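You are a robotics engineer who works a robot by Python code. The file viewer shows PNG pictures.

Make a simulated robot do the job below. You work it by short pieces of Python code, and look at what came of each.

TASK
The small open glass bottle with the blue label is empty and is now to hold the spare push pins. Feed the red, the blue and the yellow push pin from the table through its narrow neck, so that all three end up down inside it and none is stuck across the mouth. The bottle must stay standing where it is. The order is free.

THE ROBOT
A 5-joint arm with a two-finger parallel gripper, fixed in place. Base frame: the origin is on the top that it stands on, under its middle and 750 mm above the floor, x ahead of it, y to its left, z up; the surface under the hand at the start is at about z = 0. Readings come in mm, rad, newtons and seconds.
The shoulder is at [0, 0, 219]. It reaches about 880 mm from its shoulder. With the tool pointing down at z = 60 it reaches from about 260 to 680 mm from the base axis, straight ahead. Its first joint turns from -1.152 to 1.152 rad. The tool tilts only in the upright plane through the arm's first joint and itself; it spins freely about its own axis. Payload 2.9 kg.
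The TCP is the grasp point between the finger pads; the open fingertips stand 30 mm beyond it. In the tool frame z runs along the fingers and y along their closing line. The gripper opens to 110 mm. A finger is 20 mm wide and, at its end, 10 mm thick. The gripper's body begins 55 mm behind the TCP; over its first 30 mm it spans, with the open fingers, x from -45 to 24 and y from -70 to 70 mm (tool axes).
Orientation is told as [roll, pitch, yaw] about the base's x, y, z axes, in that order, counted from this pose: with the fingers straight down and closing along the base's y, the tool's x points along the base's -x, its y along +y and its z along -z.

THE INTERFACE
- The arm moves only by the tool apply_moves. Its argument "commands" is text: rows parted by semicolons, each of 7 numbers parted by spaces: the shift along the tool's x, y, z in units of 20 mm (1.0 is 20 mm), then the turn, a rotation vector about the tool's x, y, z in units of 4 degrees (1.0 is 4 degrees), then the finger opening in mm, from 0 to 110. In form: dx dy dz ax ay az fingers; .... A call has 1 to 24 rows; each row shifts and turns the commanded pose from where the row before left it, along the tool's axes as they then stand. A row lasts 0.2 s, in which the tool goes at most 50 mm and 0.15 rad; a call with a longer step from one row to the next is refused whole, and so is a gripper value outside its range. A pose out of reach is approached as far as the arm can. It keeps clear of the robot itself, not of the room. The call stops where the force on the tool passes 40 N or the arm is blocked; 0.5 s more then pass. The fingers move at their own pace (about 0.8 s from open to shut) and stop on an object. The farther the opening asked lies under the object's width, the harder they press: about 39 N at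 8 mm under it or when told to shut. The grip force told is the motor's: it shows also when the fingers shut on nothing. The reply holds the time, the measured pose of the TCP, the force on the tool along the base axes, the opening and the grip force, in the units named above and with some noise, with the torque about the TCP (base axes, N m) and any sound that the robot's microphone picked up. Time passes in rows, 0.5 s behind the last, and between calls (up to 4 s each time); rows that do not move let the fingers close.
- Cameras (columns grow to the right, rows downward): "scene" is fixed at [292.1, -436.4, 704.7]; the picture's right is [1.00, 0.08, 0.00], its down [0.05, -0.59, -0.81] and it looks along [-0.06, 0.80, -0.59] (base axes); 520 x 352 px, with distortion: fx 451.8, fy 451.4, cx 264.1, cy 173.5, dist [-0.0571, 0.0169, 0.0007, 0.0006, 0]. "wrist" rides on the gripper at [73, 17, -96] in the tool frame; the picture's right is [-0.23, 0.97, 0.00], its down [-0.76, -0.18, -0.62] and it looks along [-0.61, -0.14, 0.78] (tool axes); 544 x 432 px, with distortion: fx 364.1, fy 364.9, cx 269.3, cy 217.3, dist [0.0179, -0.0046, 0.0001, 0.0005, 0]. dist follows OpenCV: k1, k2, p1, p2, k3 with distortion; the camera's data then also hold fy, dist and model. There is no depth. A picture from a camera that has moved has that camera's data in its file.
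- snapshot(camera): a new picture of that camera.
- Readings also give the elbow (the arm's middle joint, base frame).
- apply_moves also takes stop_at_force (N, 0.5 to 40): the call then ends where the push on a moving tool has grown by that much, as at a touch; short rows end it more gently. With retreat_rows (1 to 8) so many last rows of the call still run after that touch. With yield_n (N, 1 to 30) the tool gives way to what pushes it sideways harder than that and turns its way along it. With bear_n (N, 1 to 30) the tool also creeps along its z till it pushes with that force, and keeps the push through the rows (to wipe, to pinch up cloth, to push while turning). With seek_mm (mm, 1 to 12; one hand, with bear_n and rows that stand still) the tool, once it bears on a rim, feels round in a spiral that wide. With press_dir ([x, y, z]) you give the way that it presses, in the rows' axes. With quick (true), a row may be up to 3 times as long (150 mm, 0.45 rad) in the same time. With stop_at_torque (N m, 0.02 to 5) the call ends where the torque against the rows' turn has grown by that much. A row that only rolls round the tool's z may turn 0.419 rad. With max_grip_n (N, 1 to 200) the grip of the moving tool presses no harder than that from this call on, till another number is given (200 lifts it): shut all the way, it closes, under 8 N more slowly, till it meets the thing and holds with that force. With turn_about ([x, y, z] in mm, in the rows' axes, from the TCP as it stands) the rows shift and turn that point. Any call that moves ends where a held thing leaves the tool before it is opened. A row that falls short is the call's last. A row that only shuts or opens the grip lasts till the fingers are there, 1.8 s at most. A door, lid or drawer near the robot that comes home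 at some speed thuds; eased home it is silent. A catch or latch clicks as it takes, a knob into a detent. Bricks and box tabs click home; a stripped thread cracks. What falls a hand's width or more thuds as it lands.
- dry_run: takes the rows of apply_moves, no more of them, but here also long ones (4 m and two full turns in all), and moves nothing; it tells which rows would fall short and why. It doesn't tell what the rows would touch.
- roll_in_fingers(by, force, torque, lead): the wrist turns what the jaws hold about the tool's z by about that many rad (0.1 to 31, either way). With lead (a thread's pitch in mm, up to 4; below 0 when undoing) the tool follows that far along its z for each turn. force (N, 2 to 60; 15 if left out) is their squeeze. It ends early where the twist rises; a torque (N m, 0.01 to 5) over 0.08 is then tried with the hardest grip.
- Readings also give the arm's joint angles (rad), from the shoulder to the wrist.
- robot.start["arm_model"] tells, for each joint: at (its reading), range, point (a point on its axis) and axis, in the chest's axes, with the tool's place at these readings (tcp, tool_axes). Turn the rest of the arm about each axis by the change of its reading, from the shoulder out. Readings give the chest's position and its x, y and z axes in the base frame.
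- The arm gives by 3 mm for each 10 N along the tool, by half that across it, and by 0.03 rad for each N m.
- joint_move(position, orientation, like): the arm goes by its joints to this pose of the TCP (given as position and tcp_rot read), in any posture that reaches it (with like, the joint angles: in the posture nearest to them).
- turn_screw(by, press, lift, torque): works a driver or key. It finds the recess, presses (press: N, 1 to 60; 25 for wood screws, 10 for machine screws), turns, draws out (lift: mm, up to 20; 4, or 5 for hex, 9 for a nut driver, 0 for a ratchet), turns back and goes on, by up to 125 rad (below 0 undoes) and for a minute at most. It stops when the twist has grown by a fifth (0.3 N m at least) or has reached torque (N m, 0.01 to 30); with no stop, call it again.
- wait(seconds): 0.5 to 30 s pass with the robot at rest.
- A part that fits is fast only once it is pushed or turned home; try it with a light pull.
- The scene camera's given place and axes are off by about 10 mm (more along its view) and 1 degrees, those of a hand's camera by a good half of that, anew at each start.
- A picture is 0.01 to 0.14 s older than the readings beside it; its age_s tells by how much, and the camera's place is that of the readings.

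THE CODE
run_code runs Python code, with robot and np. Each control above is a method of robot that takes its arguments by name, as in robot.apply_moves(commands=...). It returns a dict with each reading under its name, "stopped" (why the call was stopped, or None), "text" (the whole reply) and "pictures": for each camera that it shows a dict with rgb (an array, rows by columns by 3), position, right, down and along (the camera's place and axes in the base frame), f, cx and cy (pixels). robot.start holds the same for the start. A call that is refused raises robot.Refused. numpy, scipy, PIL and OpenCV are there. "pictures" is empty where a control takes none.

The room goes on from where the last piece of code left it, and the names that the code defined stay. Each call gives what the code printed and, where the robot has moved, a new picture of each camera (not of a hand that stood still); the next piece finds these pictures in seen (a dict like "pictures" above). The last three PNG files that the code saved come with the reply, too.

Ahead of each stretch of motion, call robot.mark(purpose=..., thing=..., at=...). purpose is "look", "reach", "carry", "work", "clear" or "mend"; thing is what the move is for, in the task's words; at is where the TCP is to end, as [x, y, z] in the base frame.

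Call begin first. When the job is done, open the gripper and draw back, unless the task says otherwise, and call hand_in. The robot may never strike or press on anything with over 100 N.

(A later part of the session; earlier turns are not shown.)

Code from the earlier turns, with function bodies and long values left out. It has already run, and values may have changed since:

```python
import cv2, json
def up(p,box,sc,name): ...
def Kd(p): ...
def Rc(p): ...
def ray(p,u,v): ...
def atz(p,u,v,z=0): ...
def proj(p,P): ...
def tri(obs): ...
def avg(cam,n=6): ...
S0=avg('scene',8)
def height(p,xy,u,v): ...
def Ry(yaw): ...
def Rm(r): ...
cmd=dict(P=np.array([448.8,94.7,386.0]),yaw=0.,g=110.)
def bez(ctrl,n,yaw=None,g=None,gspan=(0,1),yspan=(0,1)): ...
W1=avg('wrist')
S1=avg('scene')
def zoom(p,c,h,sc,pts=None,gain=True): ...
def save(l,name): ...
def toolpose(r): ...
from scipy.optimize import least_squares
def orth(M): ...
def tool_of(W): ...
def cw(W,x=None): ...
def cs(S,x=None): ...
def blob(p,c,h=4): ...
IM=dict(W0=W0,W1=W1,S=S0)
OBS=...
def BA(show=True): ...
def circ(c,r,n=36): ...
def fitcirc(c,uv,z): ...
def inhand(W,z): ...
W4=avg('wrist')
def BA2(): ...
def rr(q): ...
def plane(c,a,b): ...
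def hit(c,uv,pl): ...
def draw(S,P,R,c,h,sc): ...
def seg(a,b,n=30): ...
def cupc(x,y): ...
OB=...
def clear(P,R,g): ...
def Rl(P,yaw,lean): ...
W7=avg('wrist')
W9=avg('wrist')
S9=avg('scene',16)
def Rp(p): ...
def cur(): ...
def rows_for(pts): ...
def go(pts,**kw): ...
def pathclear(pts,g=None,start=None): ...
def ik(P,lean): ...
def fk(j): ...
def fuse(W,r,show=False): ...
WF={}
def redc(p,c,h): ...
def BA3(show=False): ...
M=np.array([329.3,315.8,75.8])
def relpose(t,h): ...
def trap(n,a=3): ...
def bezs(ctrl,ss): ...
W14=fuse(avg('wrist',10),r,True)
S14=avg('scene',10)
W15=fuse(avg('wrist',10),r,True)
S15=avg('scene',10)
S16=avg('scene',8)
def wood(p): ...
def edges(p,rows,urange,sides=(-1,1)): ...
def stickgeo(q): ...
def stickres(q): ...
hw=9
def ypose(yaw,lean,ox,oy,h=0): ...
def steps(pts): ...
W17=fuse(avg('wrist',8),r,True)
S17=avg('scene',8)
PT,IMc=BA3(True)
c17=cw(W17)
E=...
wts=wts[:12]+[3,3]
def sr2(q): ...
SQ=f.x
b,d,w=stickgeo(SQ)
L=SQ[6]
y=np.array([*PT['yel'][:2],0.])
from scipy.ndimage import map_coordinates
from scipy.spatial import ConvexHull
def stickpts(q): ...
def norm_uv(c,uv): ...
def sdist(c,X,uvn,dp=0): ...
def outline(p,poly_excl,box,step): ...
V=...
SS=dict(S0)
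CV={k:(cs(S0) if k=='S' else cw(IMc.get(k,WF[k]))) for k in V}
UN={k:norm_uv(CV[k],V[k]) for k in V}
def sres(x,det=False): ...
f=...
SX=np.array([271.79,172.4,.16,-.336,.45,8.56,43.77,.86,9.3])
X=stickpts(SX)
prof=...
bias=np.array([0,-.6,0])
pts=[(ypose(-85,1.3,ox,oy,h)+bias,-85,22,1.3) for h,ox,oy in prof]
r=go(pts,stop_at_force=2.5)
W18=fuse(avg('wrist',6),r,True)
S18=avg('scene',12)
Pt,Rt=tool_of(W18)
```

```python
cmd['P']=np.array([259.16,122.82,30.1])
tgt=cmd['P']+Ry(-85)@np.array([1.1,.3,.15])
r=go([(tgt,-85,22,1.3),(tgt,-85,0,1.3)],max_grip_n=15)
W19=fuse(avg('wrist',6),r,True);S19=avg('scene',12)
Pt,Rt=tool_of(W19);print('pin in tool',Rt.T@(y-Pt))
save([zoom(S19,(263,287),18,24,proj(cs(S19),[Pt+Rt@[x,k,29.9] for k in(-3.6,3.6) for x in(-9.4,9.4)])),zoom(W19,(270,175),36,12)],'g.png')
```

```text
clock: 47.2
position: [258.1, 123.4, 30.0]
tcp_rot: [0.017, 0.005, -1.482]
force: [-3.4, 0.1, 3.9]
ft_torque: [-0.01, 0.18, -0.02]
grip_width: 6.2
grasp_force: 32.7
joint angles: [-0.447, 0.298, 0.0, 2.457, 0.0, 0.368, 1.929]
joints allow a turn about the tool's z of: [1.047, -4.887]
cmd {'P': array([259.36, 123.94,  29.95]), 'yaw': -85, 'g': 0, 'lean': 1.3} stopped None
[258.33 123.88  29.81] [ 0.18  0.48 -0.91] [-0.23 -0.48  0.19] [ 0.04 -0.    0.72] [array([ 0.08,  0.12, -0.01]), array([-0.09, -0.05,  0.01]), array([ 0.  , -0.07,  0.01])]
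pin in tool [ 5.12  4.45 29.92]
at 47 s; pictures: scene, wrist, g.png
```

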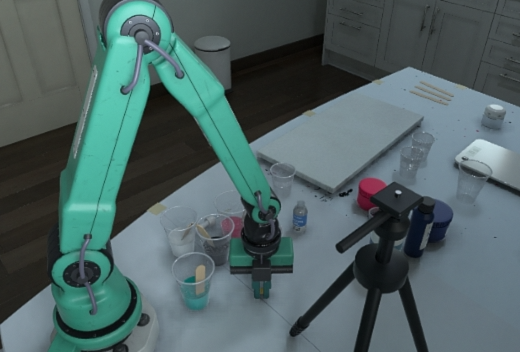

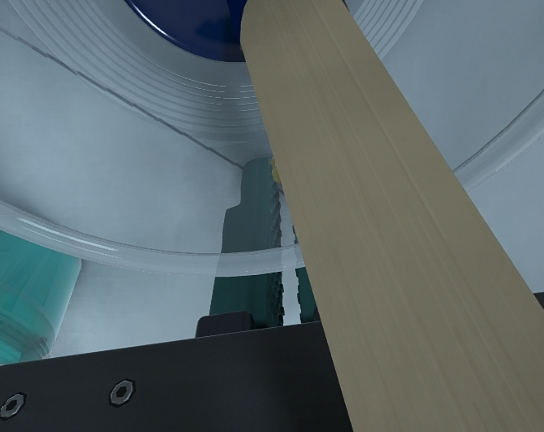

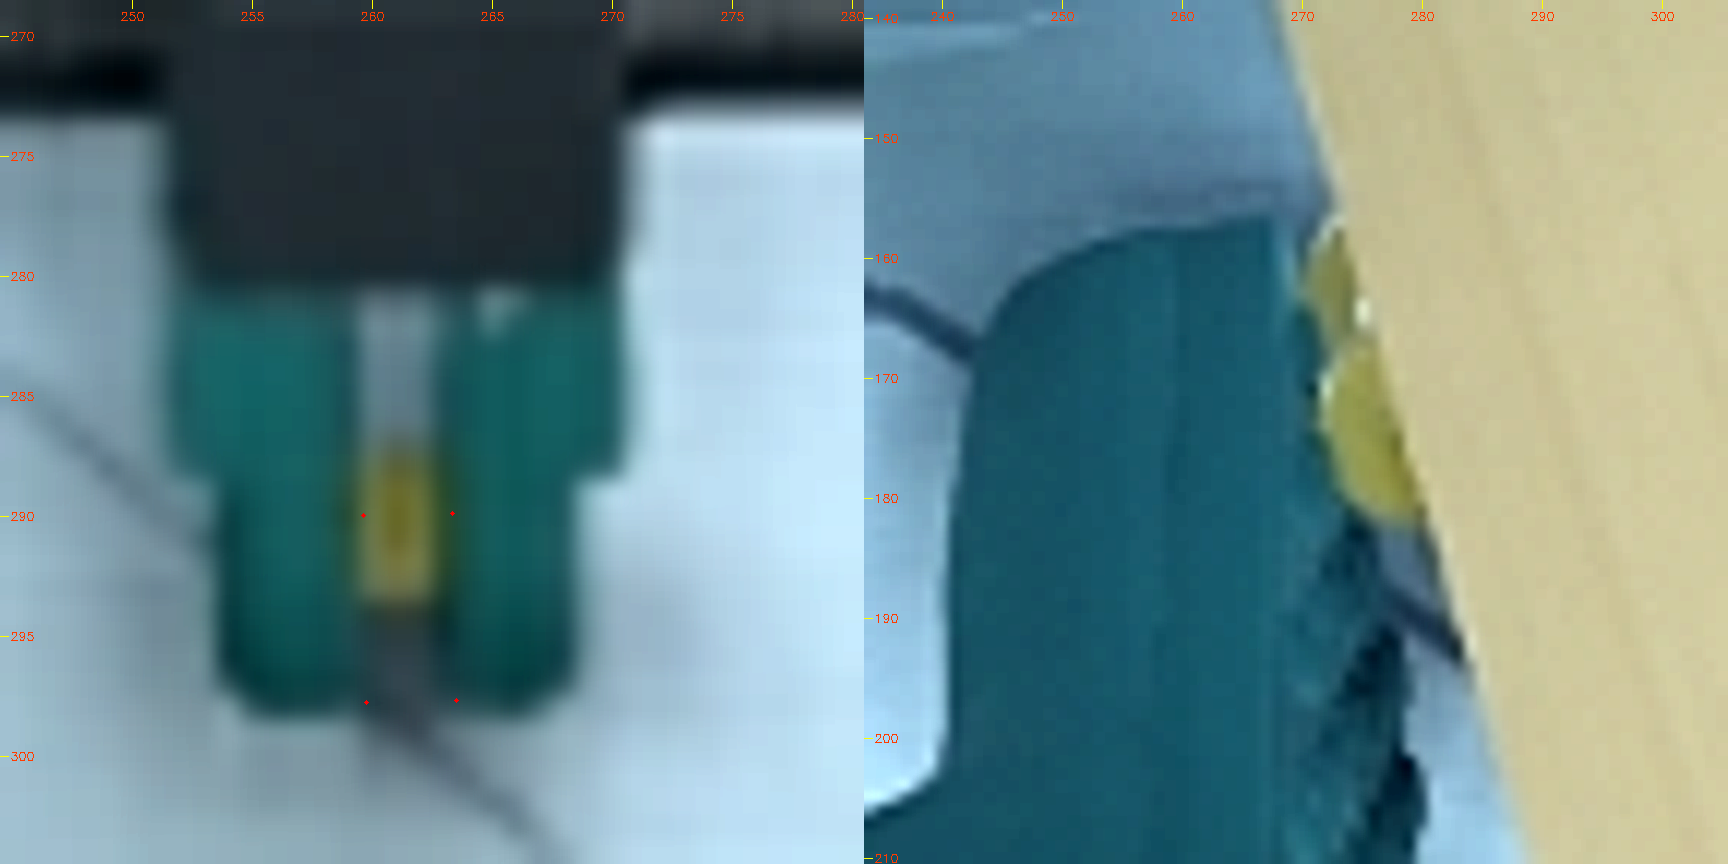

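```python
end=M+[0,0,8]-Ry(-85)@np.array([5.5,0,30]);end+=[0,-.3,0]
n=22;v=np.interp(np.arange(n),[0,5,15,n-1],[3,20,20,2]);ss=np.cumsum(v)/v.sum()
base=bezs([cmd['P']+[0,-28,100],[330,85,140],[375,150,130],[345,250,135],end+[0,0,35],end],ss)
pts=[(p,-85,0,1.3*(1-np.clip((k-.25)/.4,0,1))) for p,k in zip(base,ss)]
for p in pts[:12]: print(p[0],{k:v for k,v in clear(p[0],Rp(p),8).items() if k in('stick','cup','teal')})
c=pathclear(pts,8);print(c,steps(pts)[1].max());d_=robot.dry_run(commands=rows_for(pts))['text'];print(d_)
assert c['stick']>4 and c['bottle']>7 and c['cup']>15 and d_.startswith('every')
robot.mark(purpose='carry',thing='yellow push pin',at=[round(float(k),1) for k in end])
r=go(pts)
W20=fuse(avg('wrist',8),r,True);S20=avg('scene',8)
Pt,Rt=tool_of(W20);print('mouth in tool',Rt.T@(M-Pt))
save([zoom(W20,(281,160),40,11,proj(cw(W20),np.r_[circ(M,7.5,18),[Pt+Rt@[5.5,0,k] for k in(28.5,20.7,12)]])),zoom(S20,(301,203),20,22)],'h.png')
```

```text
[259.39 123.12  32.87] {'stick': 5.7, 'cup': 20.6, 'teal': 21.9}
[259.62 121.35  39.11] {'stick': 8.6, 'cup': 22.6, 'teal': 22.2}
[260.48 118.64  48.61] {'stick': 12.9, 'cup': 28.2, 'teal': 25.3}
[262.75 115.05  61.28] {'stick': 16.6, 'cup': 38.5, 'teal': 34.4}
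[267.69 110.97  76.8 ] {'stick': 20.9, 'cup': 44.0, 'teal': 39.3}
[277.27 107.72  94.28] {'stick': 27.0, 'cup': 48.0, 'teal': 47.9}
[290.78 108.31 109.21] {'stick': 35.3, 'cup': 49.7, 'teal': 64.7}
[306.3  114.94 120.16] {'stick': 31.5, 'cup': 50.1, 'teal': 84.6}
[320.37 127.69 126.92] {'stick': 25.6, 'cup': 46.3, 'teal': 103.5}
[330.98 144.45 130.73] {'stick': 23.2, 'cup': 41.9, 'teal': 120.5}
[338.05 163.27 132.91] {'stick': 29.6, 'cup': 38.1, 'teal': 136.0}
[342.2  183.03 134.25] {'stick': 35.5, 'cup': 36.4, 'teal': 150.9}
{'stick': 5.2, 'cup': 20.0, 'teal': 21.9, 'gray': 38.9, 'pink': 51.3, 'bottle': 8.8, 'tripod': 75.1, 'jar': 91.9} 20.24888638913261
every row is in reach
clock: 52.0
position: [327.9, 310.8, 115.3]
tcp_rot: [0.002, 0.002, -1.482]
force: [-0.3, -0.4, -0.6]
ft_torque: [-0.01, 0.01, 0.03]
grip_width: 6.2
grasp_force: 33.2
joint angles: [-0.756, 0.445, 0.0, 1.826, 0.0, 0.867, 2.239]
joints allow a turn about the tool's z of: [0.698, -5.236]
cmd {'P': array([329.78, 310.02, 113.8 ]), 'yaw': -85, 'g': 0, 'lean': np.float64(0.0)} stopped None
[328.69 310.92 115.32] [ 0.52  0.87 -0.14] [-0.79 -0.12 -0.02] [ 0.27 -0.74  0.16] [array([ 0.01, -0.02,  0.03]), array([-0.01,  0.03,  0.01]), array([ 0.01, -0.02, -0.05])]
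mouth in tool [ 4.72  0.93 39.53]
at 52 s; pictures: scene, wrist, h.png
```

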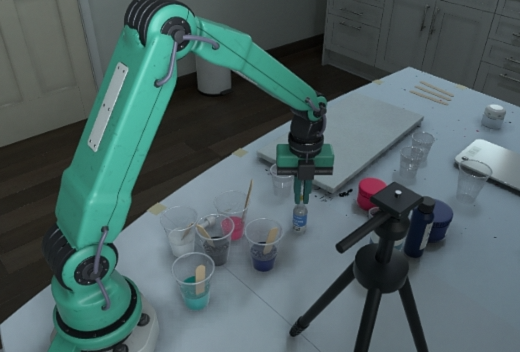

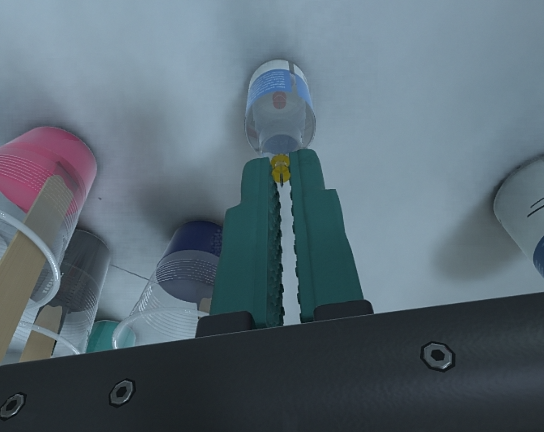

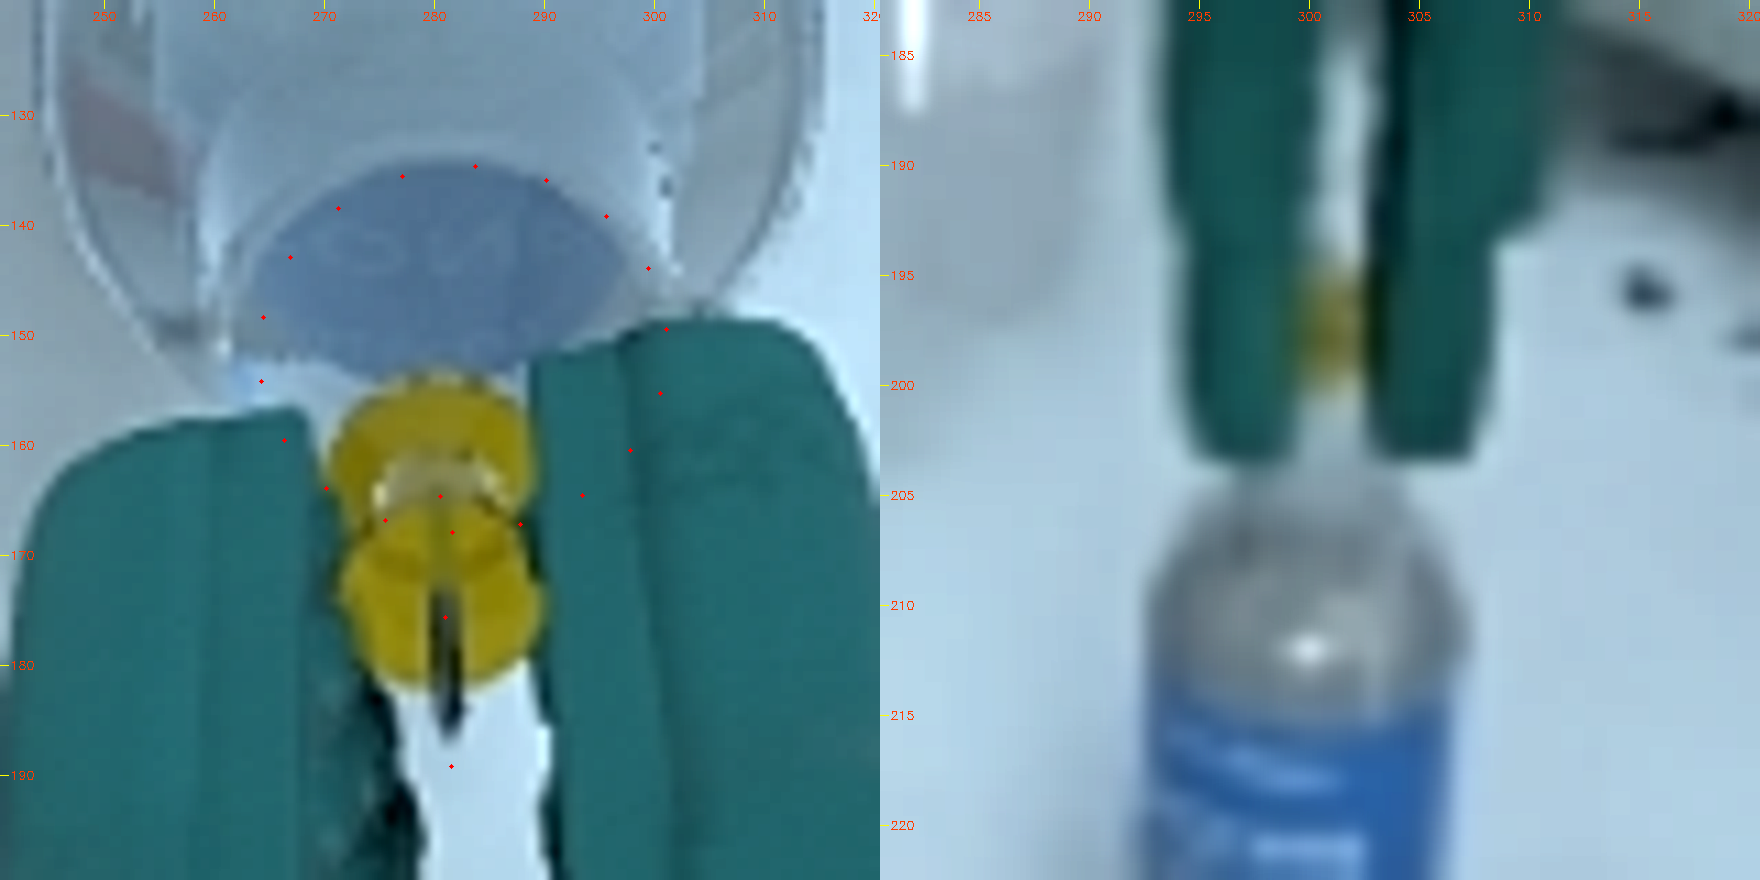

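```python
p0=cmd['P'].copy();tgt=p0+Ry(-85)@np.array([-1.2,0,7.9])
robot.mark(purpose='carry',thing='yellow push pin',at=[round(float(k),1) for k in tgt])
pts=[(p0+(tgt-p0)*k,-85,0,0) for k in(.25,.6,.87,1,1,1)]+[(tgt,-85,24,0)]
r=go(pts)
W21=fuse(avg('wrist',8),r,True);S21=avg('scene',8)
save([zoom(W21,(281,125),70,6),zoom(S21,(301,225),42,10)],'i.png')
```

```text
clock: 53.7
position: [329.5, 308.7, 105.8]
tcp_rot: [0.003, 0.002, -1.482]
force: [-0.1, 0.1, 0.0]
mean force: [-0.43, 0.25, 2.51]
ft_torque: [0.0, 0.0, 0.02]
grip_width: 24.6
grasp_force: 0.0
joint angles: [-0.754, 0.459, 0.0, 1.838, 0.0, 0.841, 2.236]
joints allow a turn about the tool's z of: [0.698, -5.236]
cmd {'P': array([329.88, 308.83, 105.9 ]), 'yaw': -85, 'g': 24, 'lean': 0} stopped None
[329.29 308.72 105.74] [ 0.31 -0.03 -0.16] [ 0.21 -0.02  0.06] [-0.52  0.05  0.11] [array([ 0.04, -0.  , -0.01]), array([-0.03, -0.  ,  0.01]), array([-0.01,  0.01,  0.  ])]
at 54 s; pictures: scene, wrist, i.png
```

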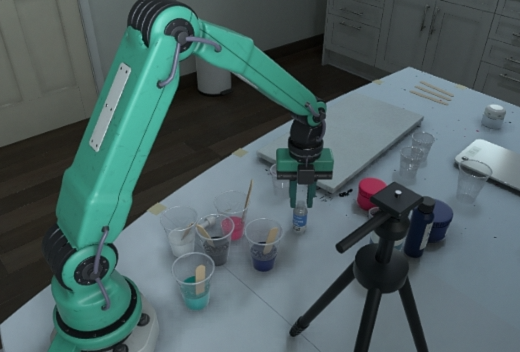

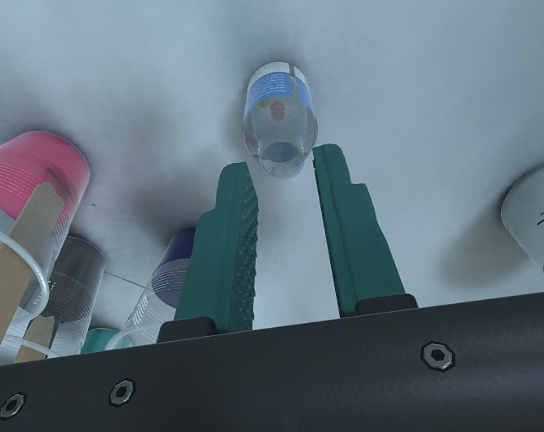

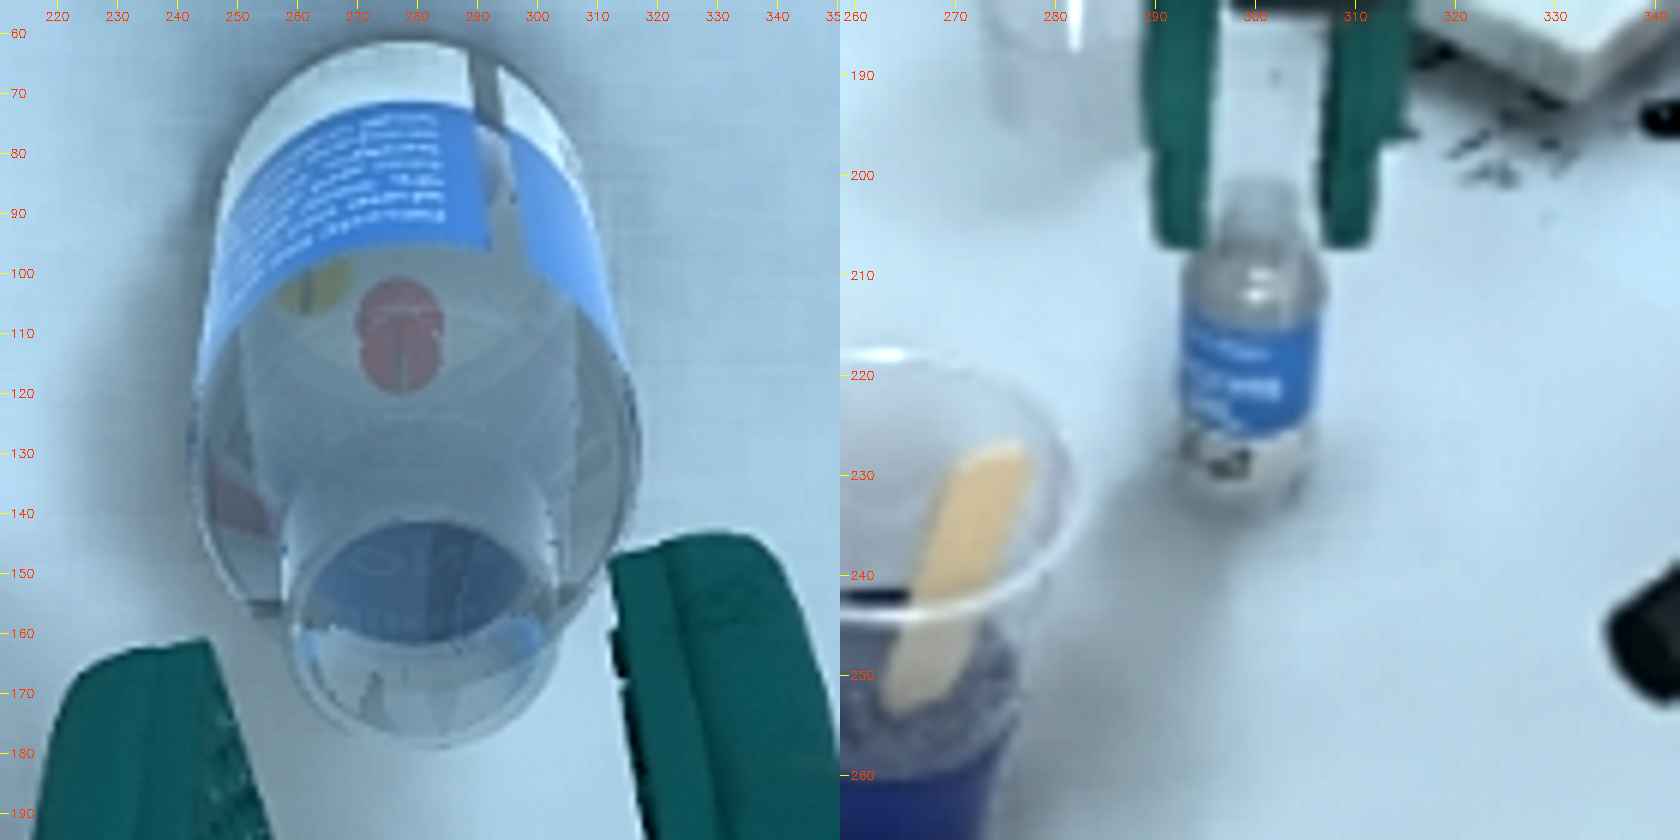

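```python
end=np.r_[(M-Ry(-85)@np.array([28,4.6,0]))[:2],200]
pts=bez([cmd['P']+[0,0,55],end],8,g=80,gspan=(.15,1))
print(pathclear(pts[1:],start=(*pts[0],0.)))
robot.mark(purpose='clear',thing='glass bottle with the blue label',at=[round(float(k),1) for k in end])
r=go(pts)
W22=fuse(avg('wrist',10),r);S22=avg('scene',10)
q=proj(cw(W22),[M[0],M[1],30])
save([zoom(W22,(q[0],max(q[1],36)),36,12)],'j.png')
df=np.abs(S22['rgb'].astype(float)*S1['rgb'].mean()/S22['rgb'].mean()-S1['rgb']).mean(2)
save([cv2.resize(S22['rgb'][130:,140:480],None,fx=2.8,fy=2.8,interpolation=cv2.INTER_CUBIC),cv2.resize(np.repeat(np.clip(df*5,0,255).astype(np.uint8)[130:,140:480,None],3,2),None,fx=2.8,fy=2.8)],'k.png')
```

```text
{'stick': 108.0, 'cup': 62.3, 'teal': 200.9, 'gray': 120.7, 'pink': 50.9, 'bottle': 8.1, 'tripod': 254.0, 'jar': 100.6}
clock: 56.3
position: [325.4, 286.6, 199.2]
tcp_rot: [0.003, 0.002, -1.482]
force: [0.2, 0.2, 0.0]
ft_torque: [-0.01, 0.01, -0.02]
grip_width: 80.9
grasp_force: 0.1
joint angles: [-0.721, 0.278, 0.0, 1.792, 0.0, 1.066, 2.204]
joints allow a turn about the tool's z of: [0.698, -5.061]
cmd {'P': array([327.16, 287.51, 200.  ]), 'yaw': -85.0, 'g': 80.0, 'lean': 0.0} stopped None
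at 56 s; pictures: scene, wrist, j.png, k.png
```

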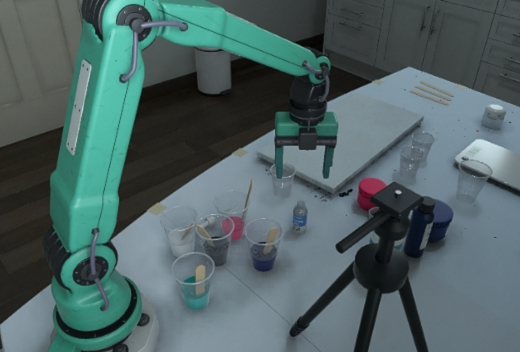

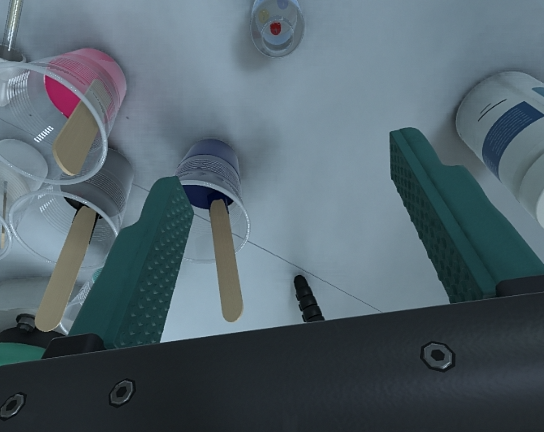

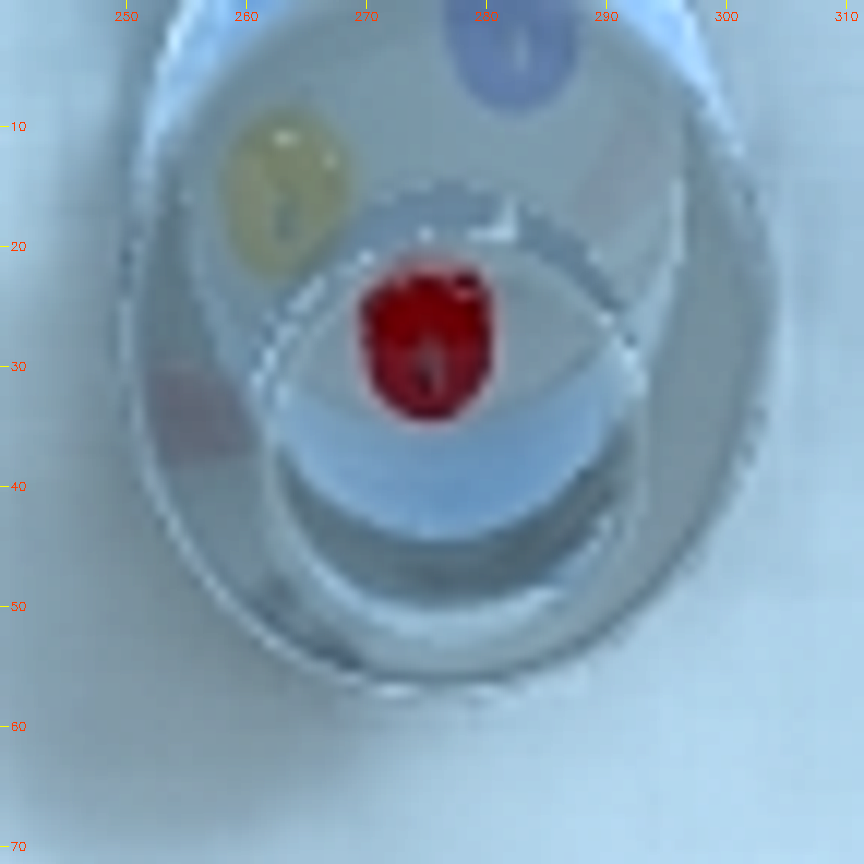

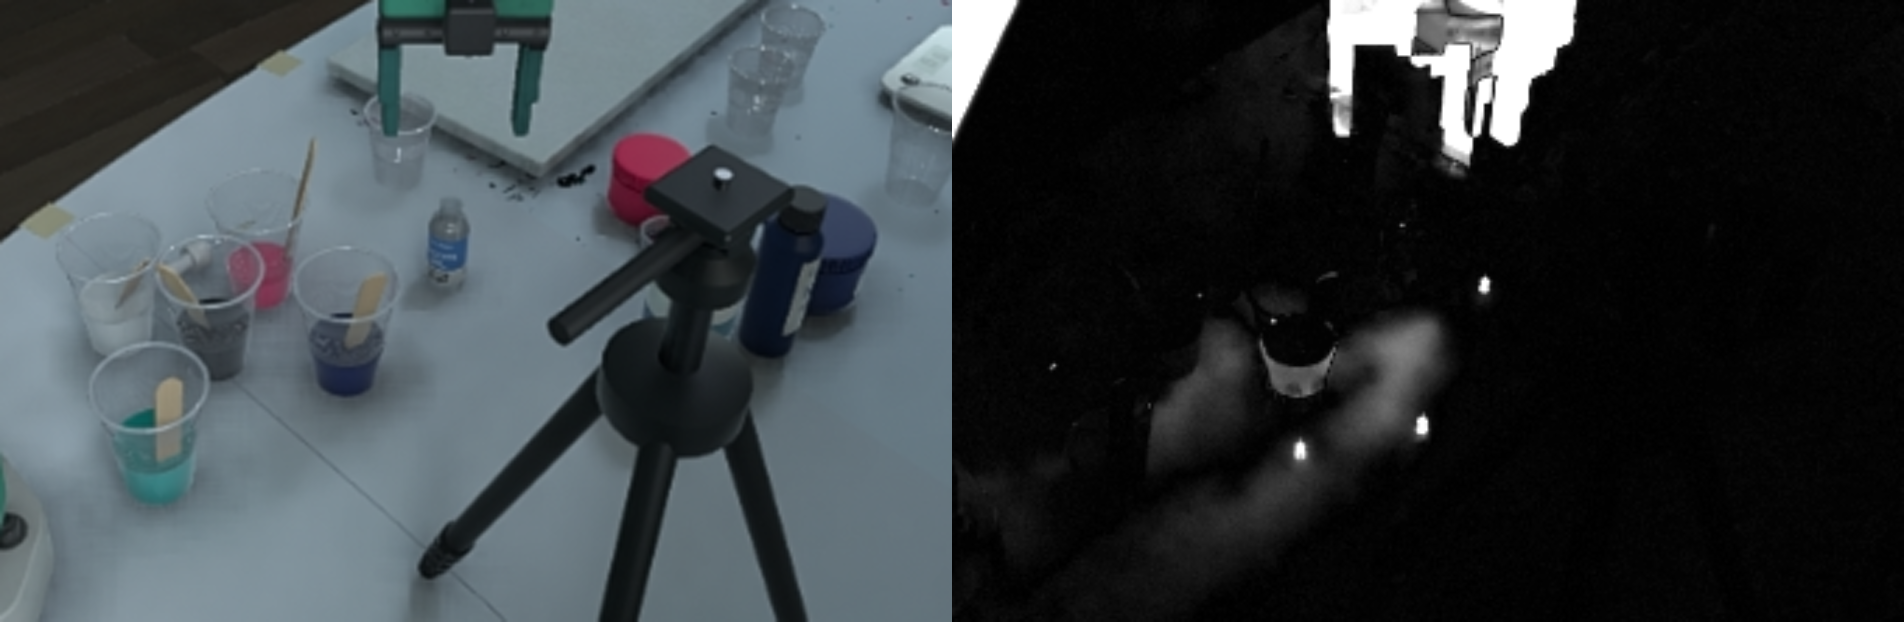

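```python
def shift(A,B,box):
    x0,y0,x1,y1=box;f=lambda S:S['rgb'][y0:y1,x0:x1].astype(np.float32).mean(2)
    return cv2.findTransformECC(f(A),f(B),np.eye(2,3,dtype=np.float32),cv2.MOTION_TRANSLATION,(3,100,1e-6),None,1)[1][:,2]
print('cup rim px',shift(S1,S22,(244,215,284,248)),'stick px',shift(S1,S22,(264,224,280,241)),'bottle px',shift(S1,S22,(288,198,311,235)))
save([zoom(S,(263,246),32,9,gain=False) for S in(S1,S16,S22)],'l.png')
```

```text
cup rim px [ 0.05 -0.06] stick px [-0.21  0.68] bottle px [ 0.03 -0.03]
at 56 s; pictures: l.png
```

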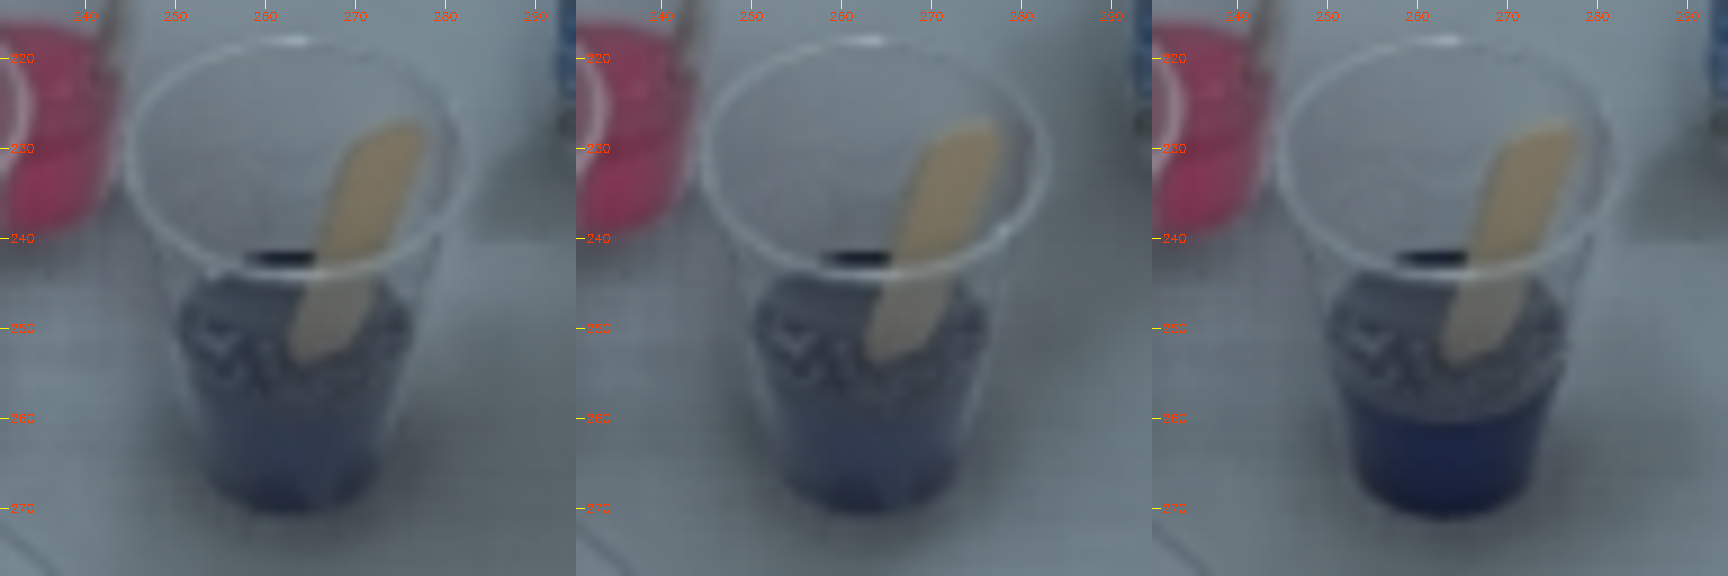

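Request:
hand_in()

```text
Handed in.
```

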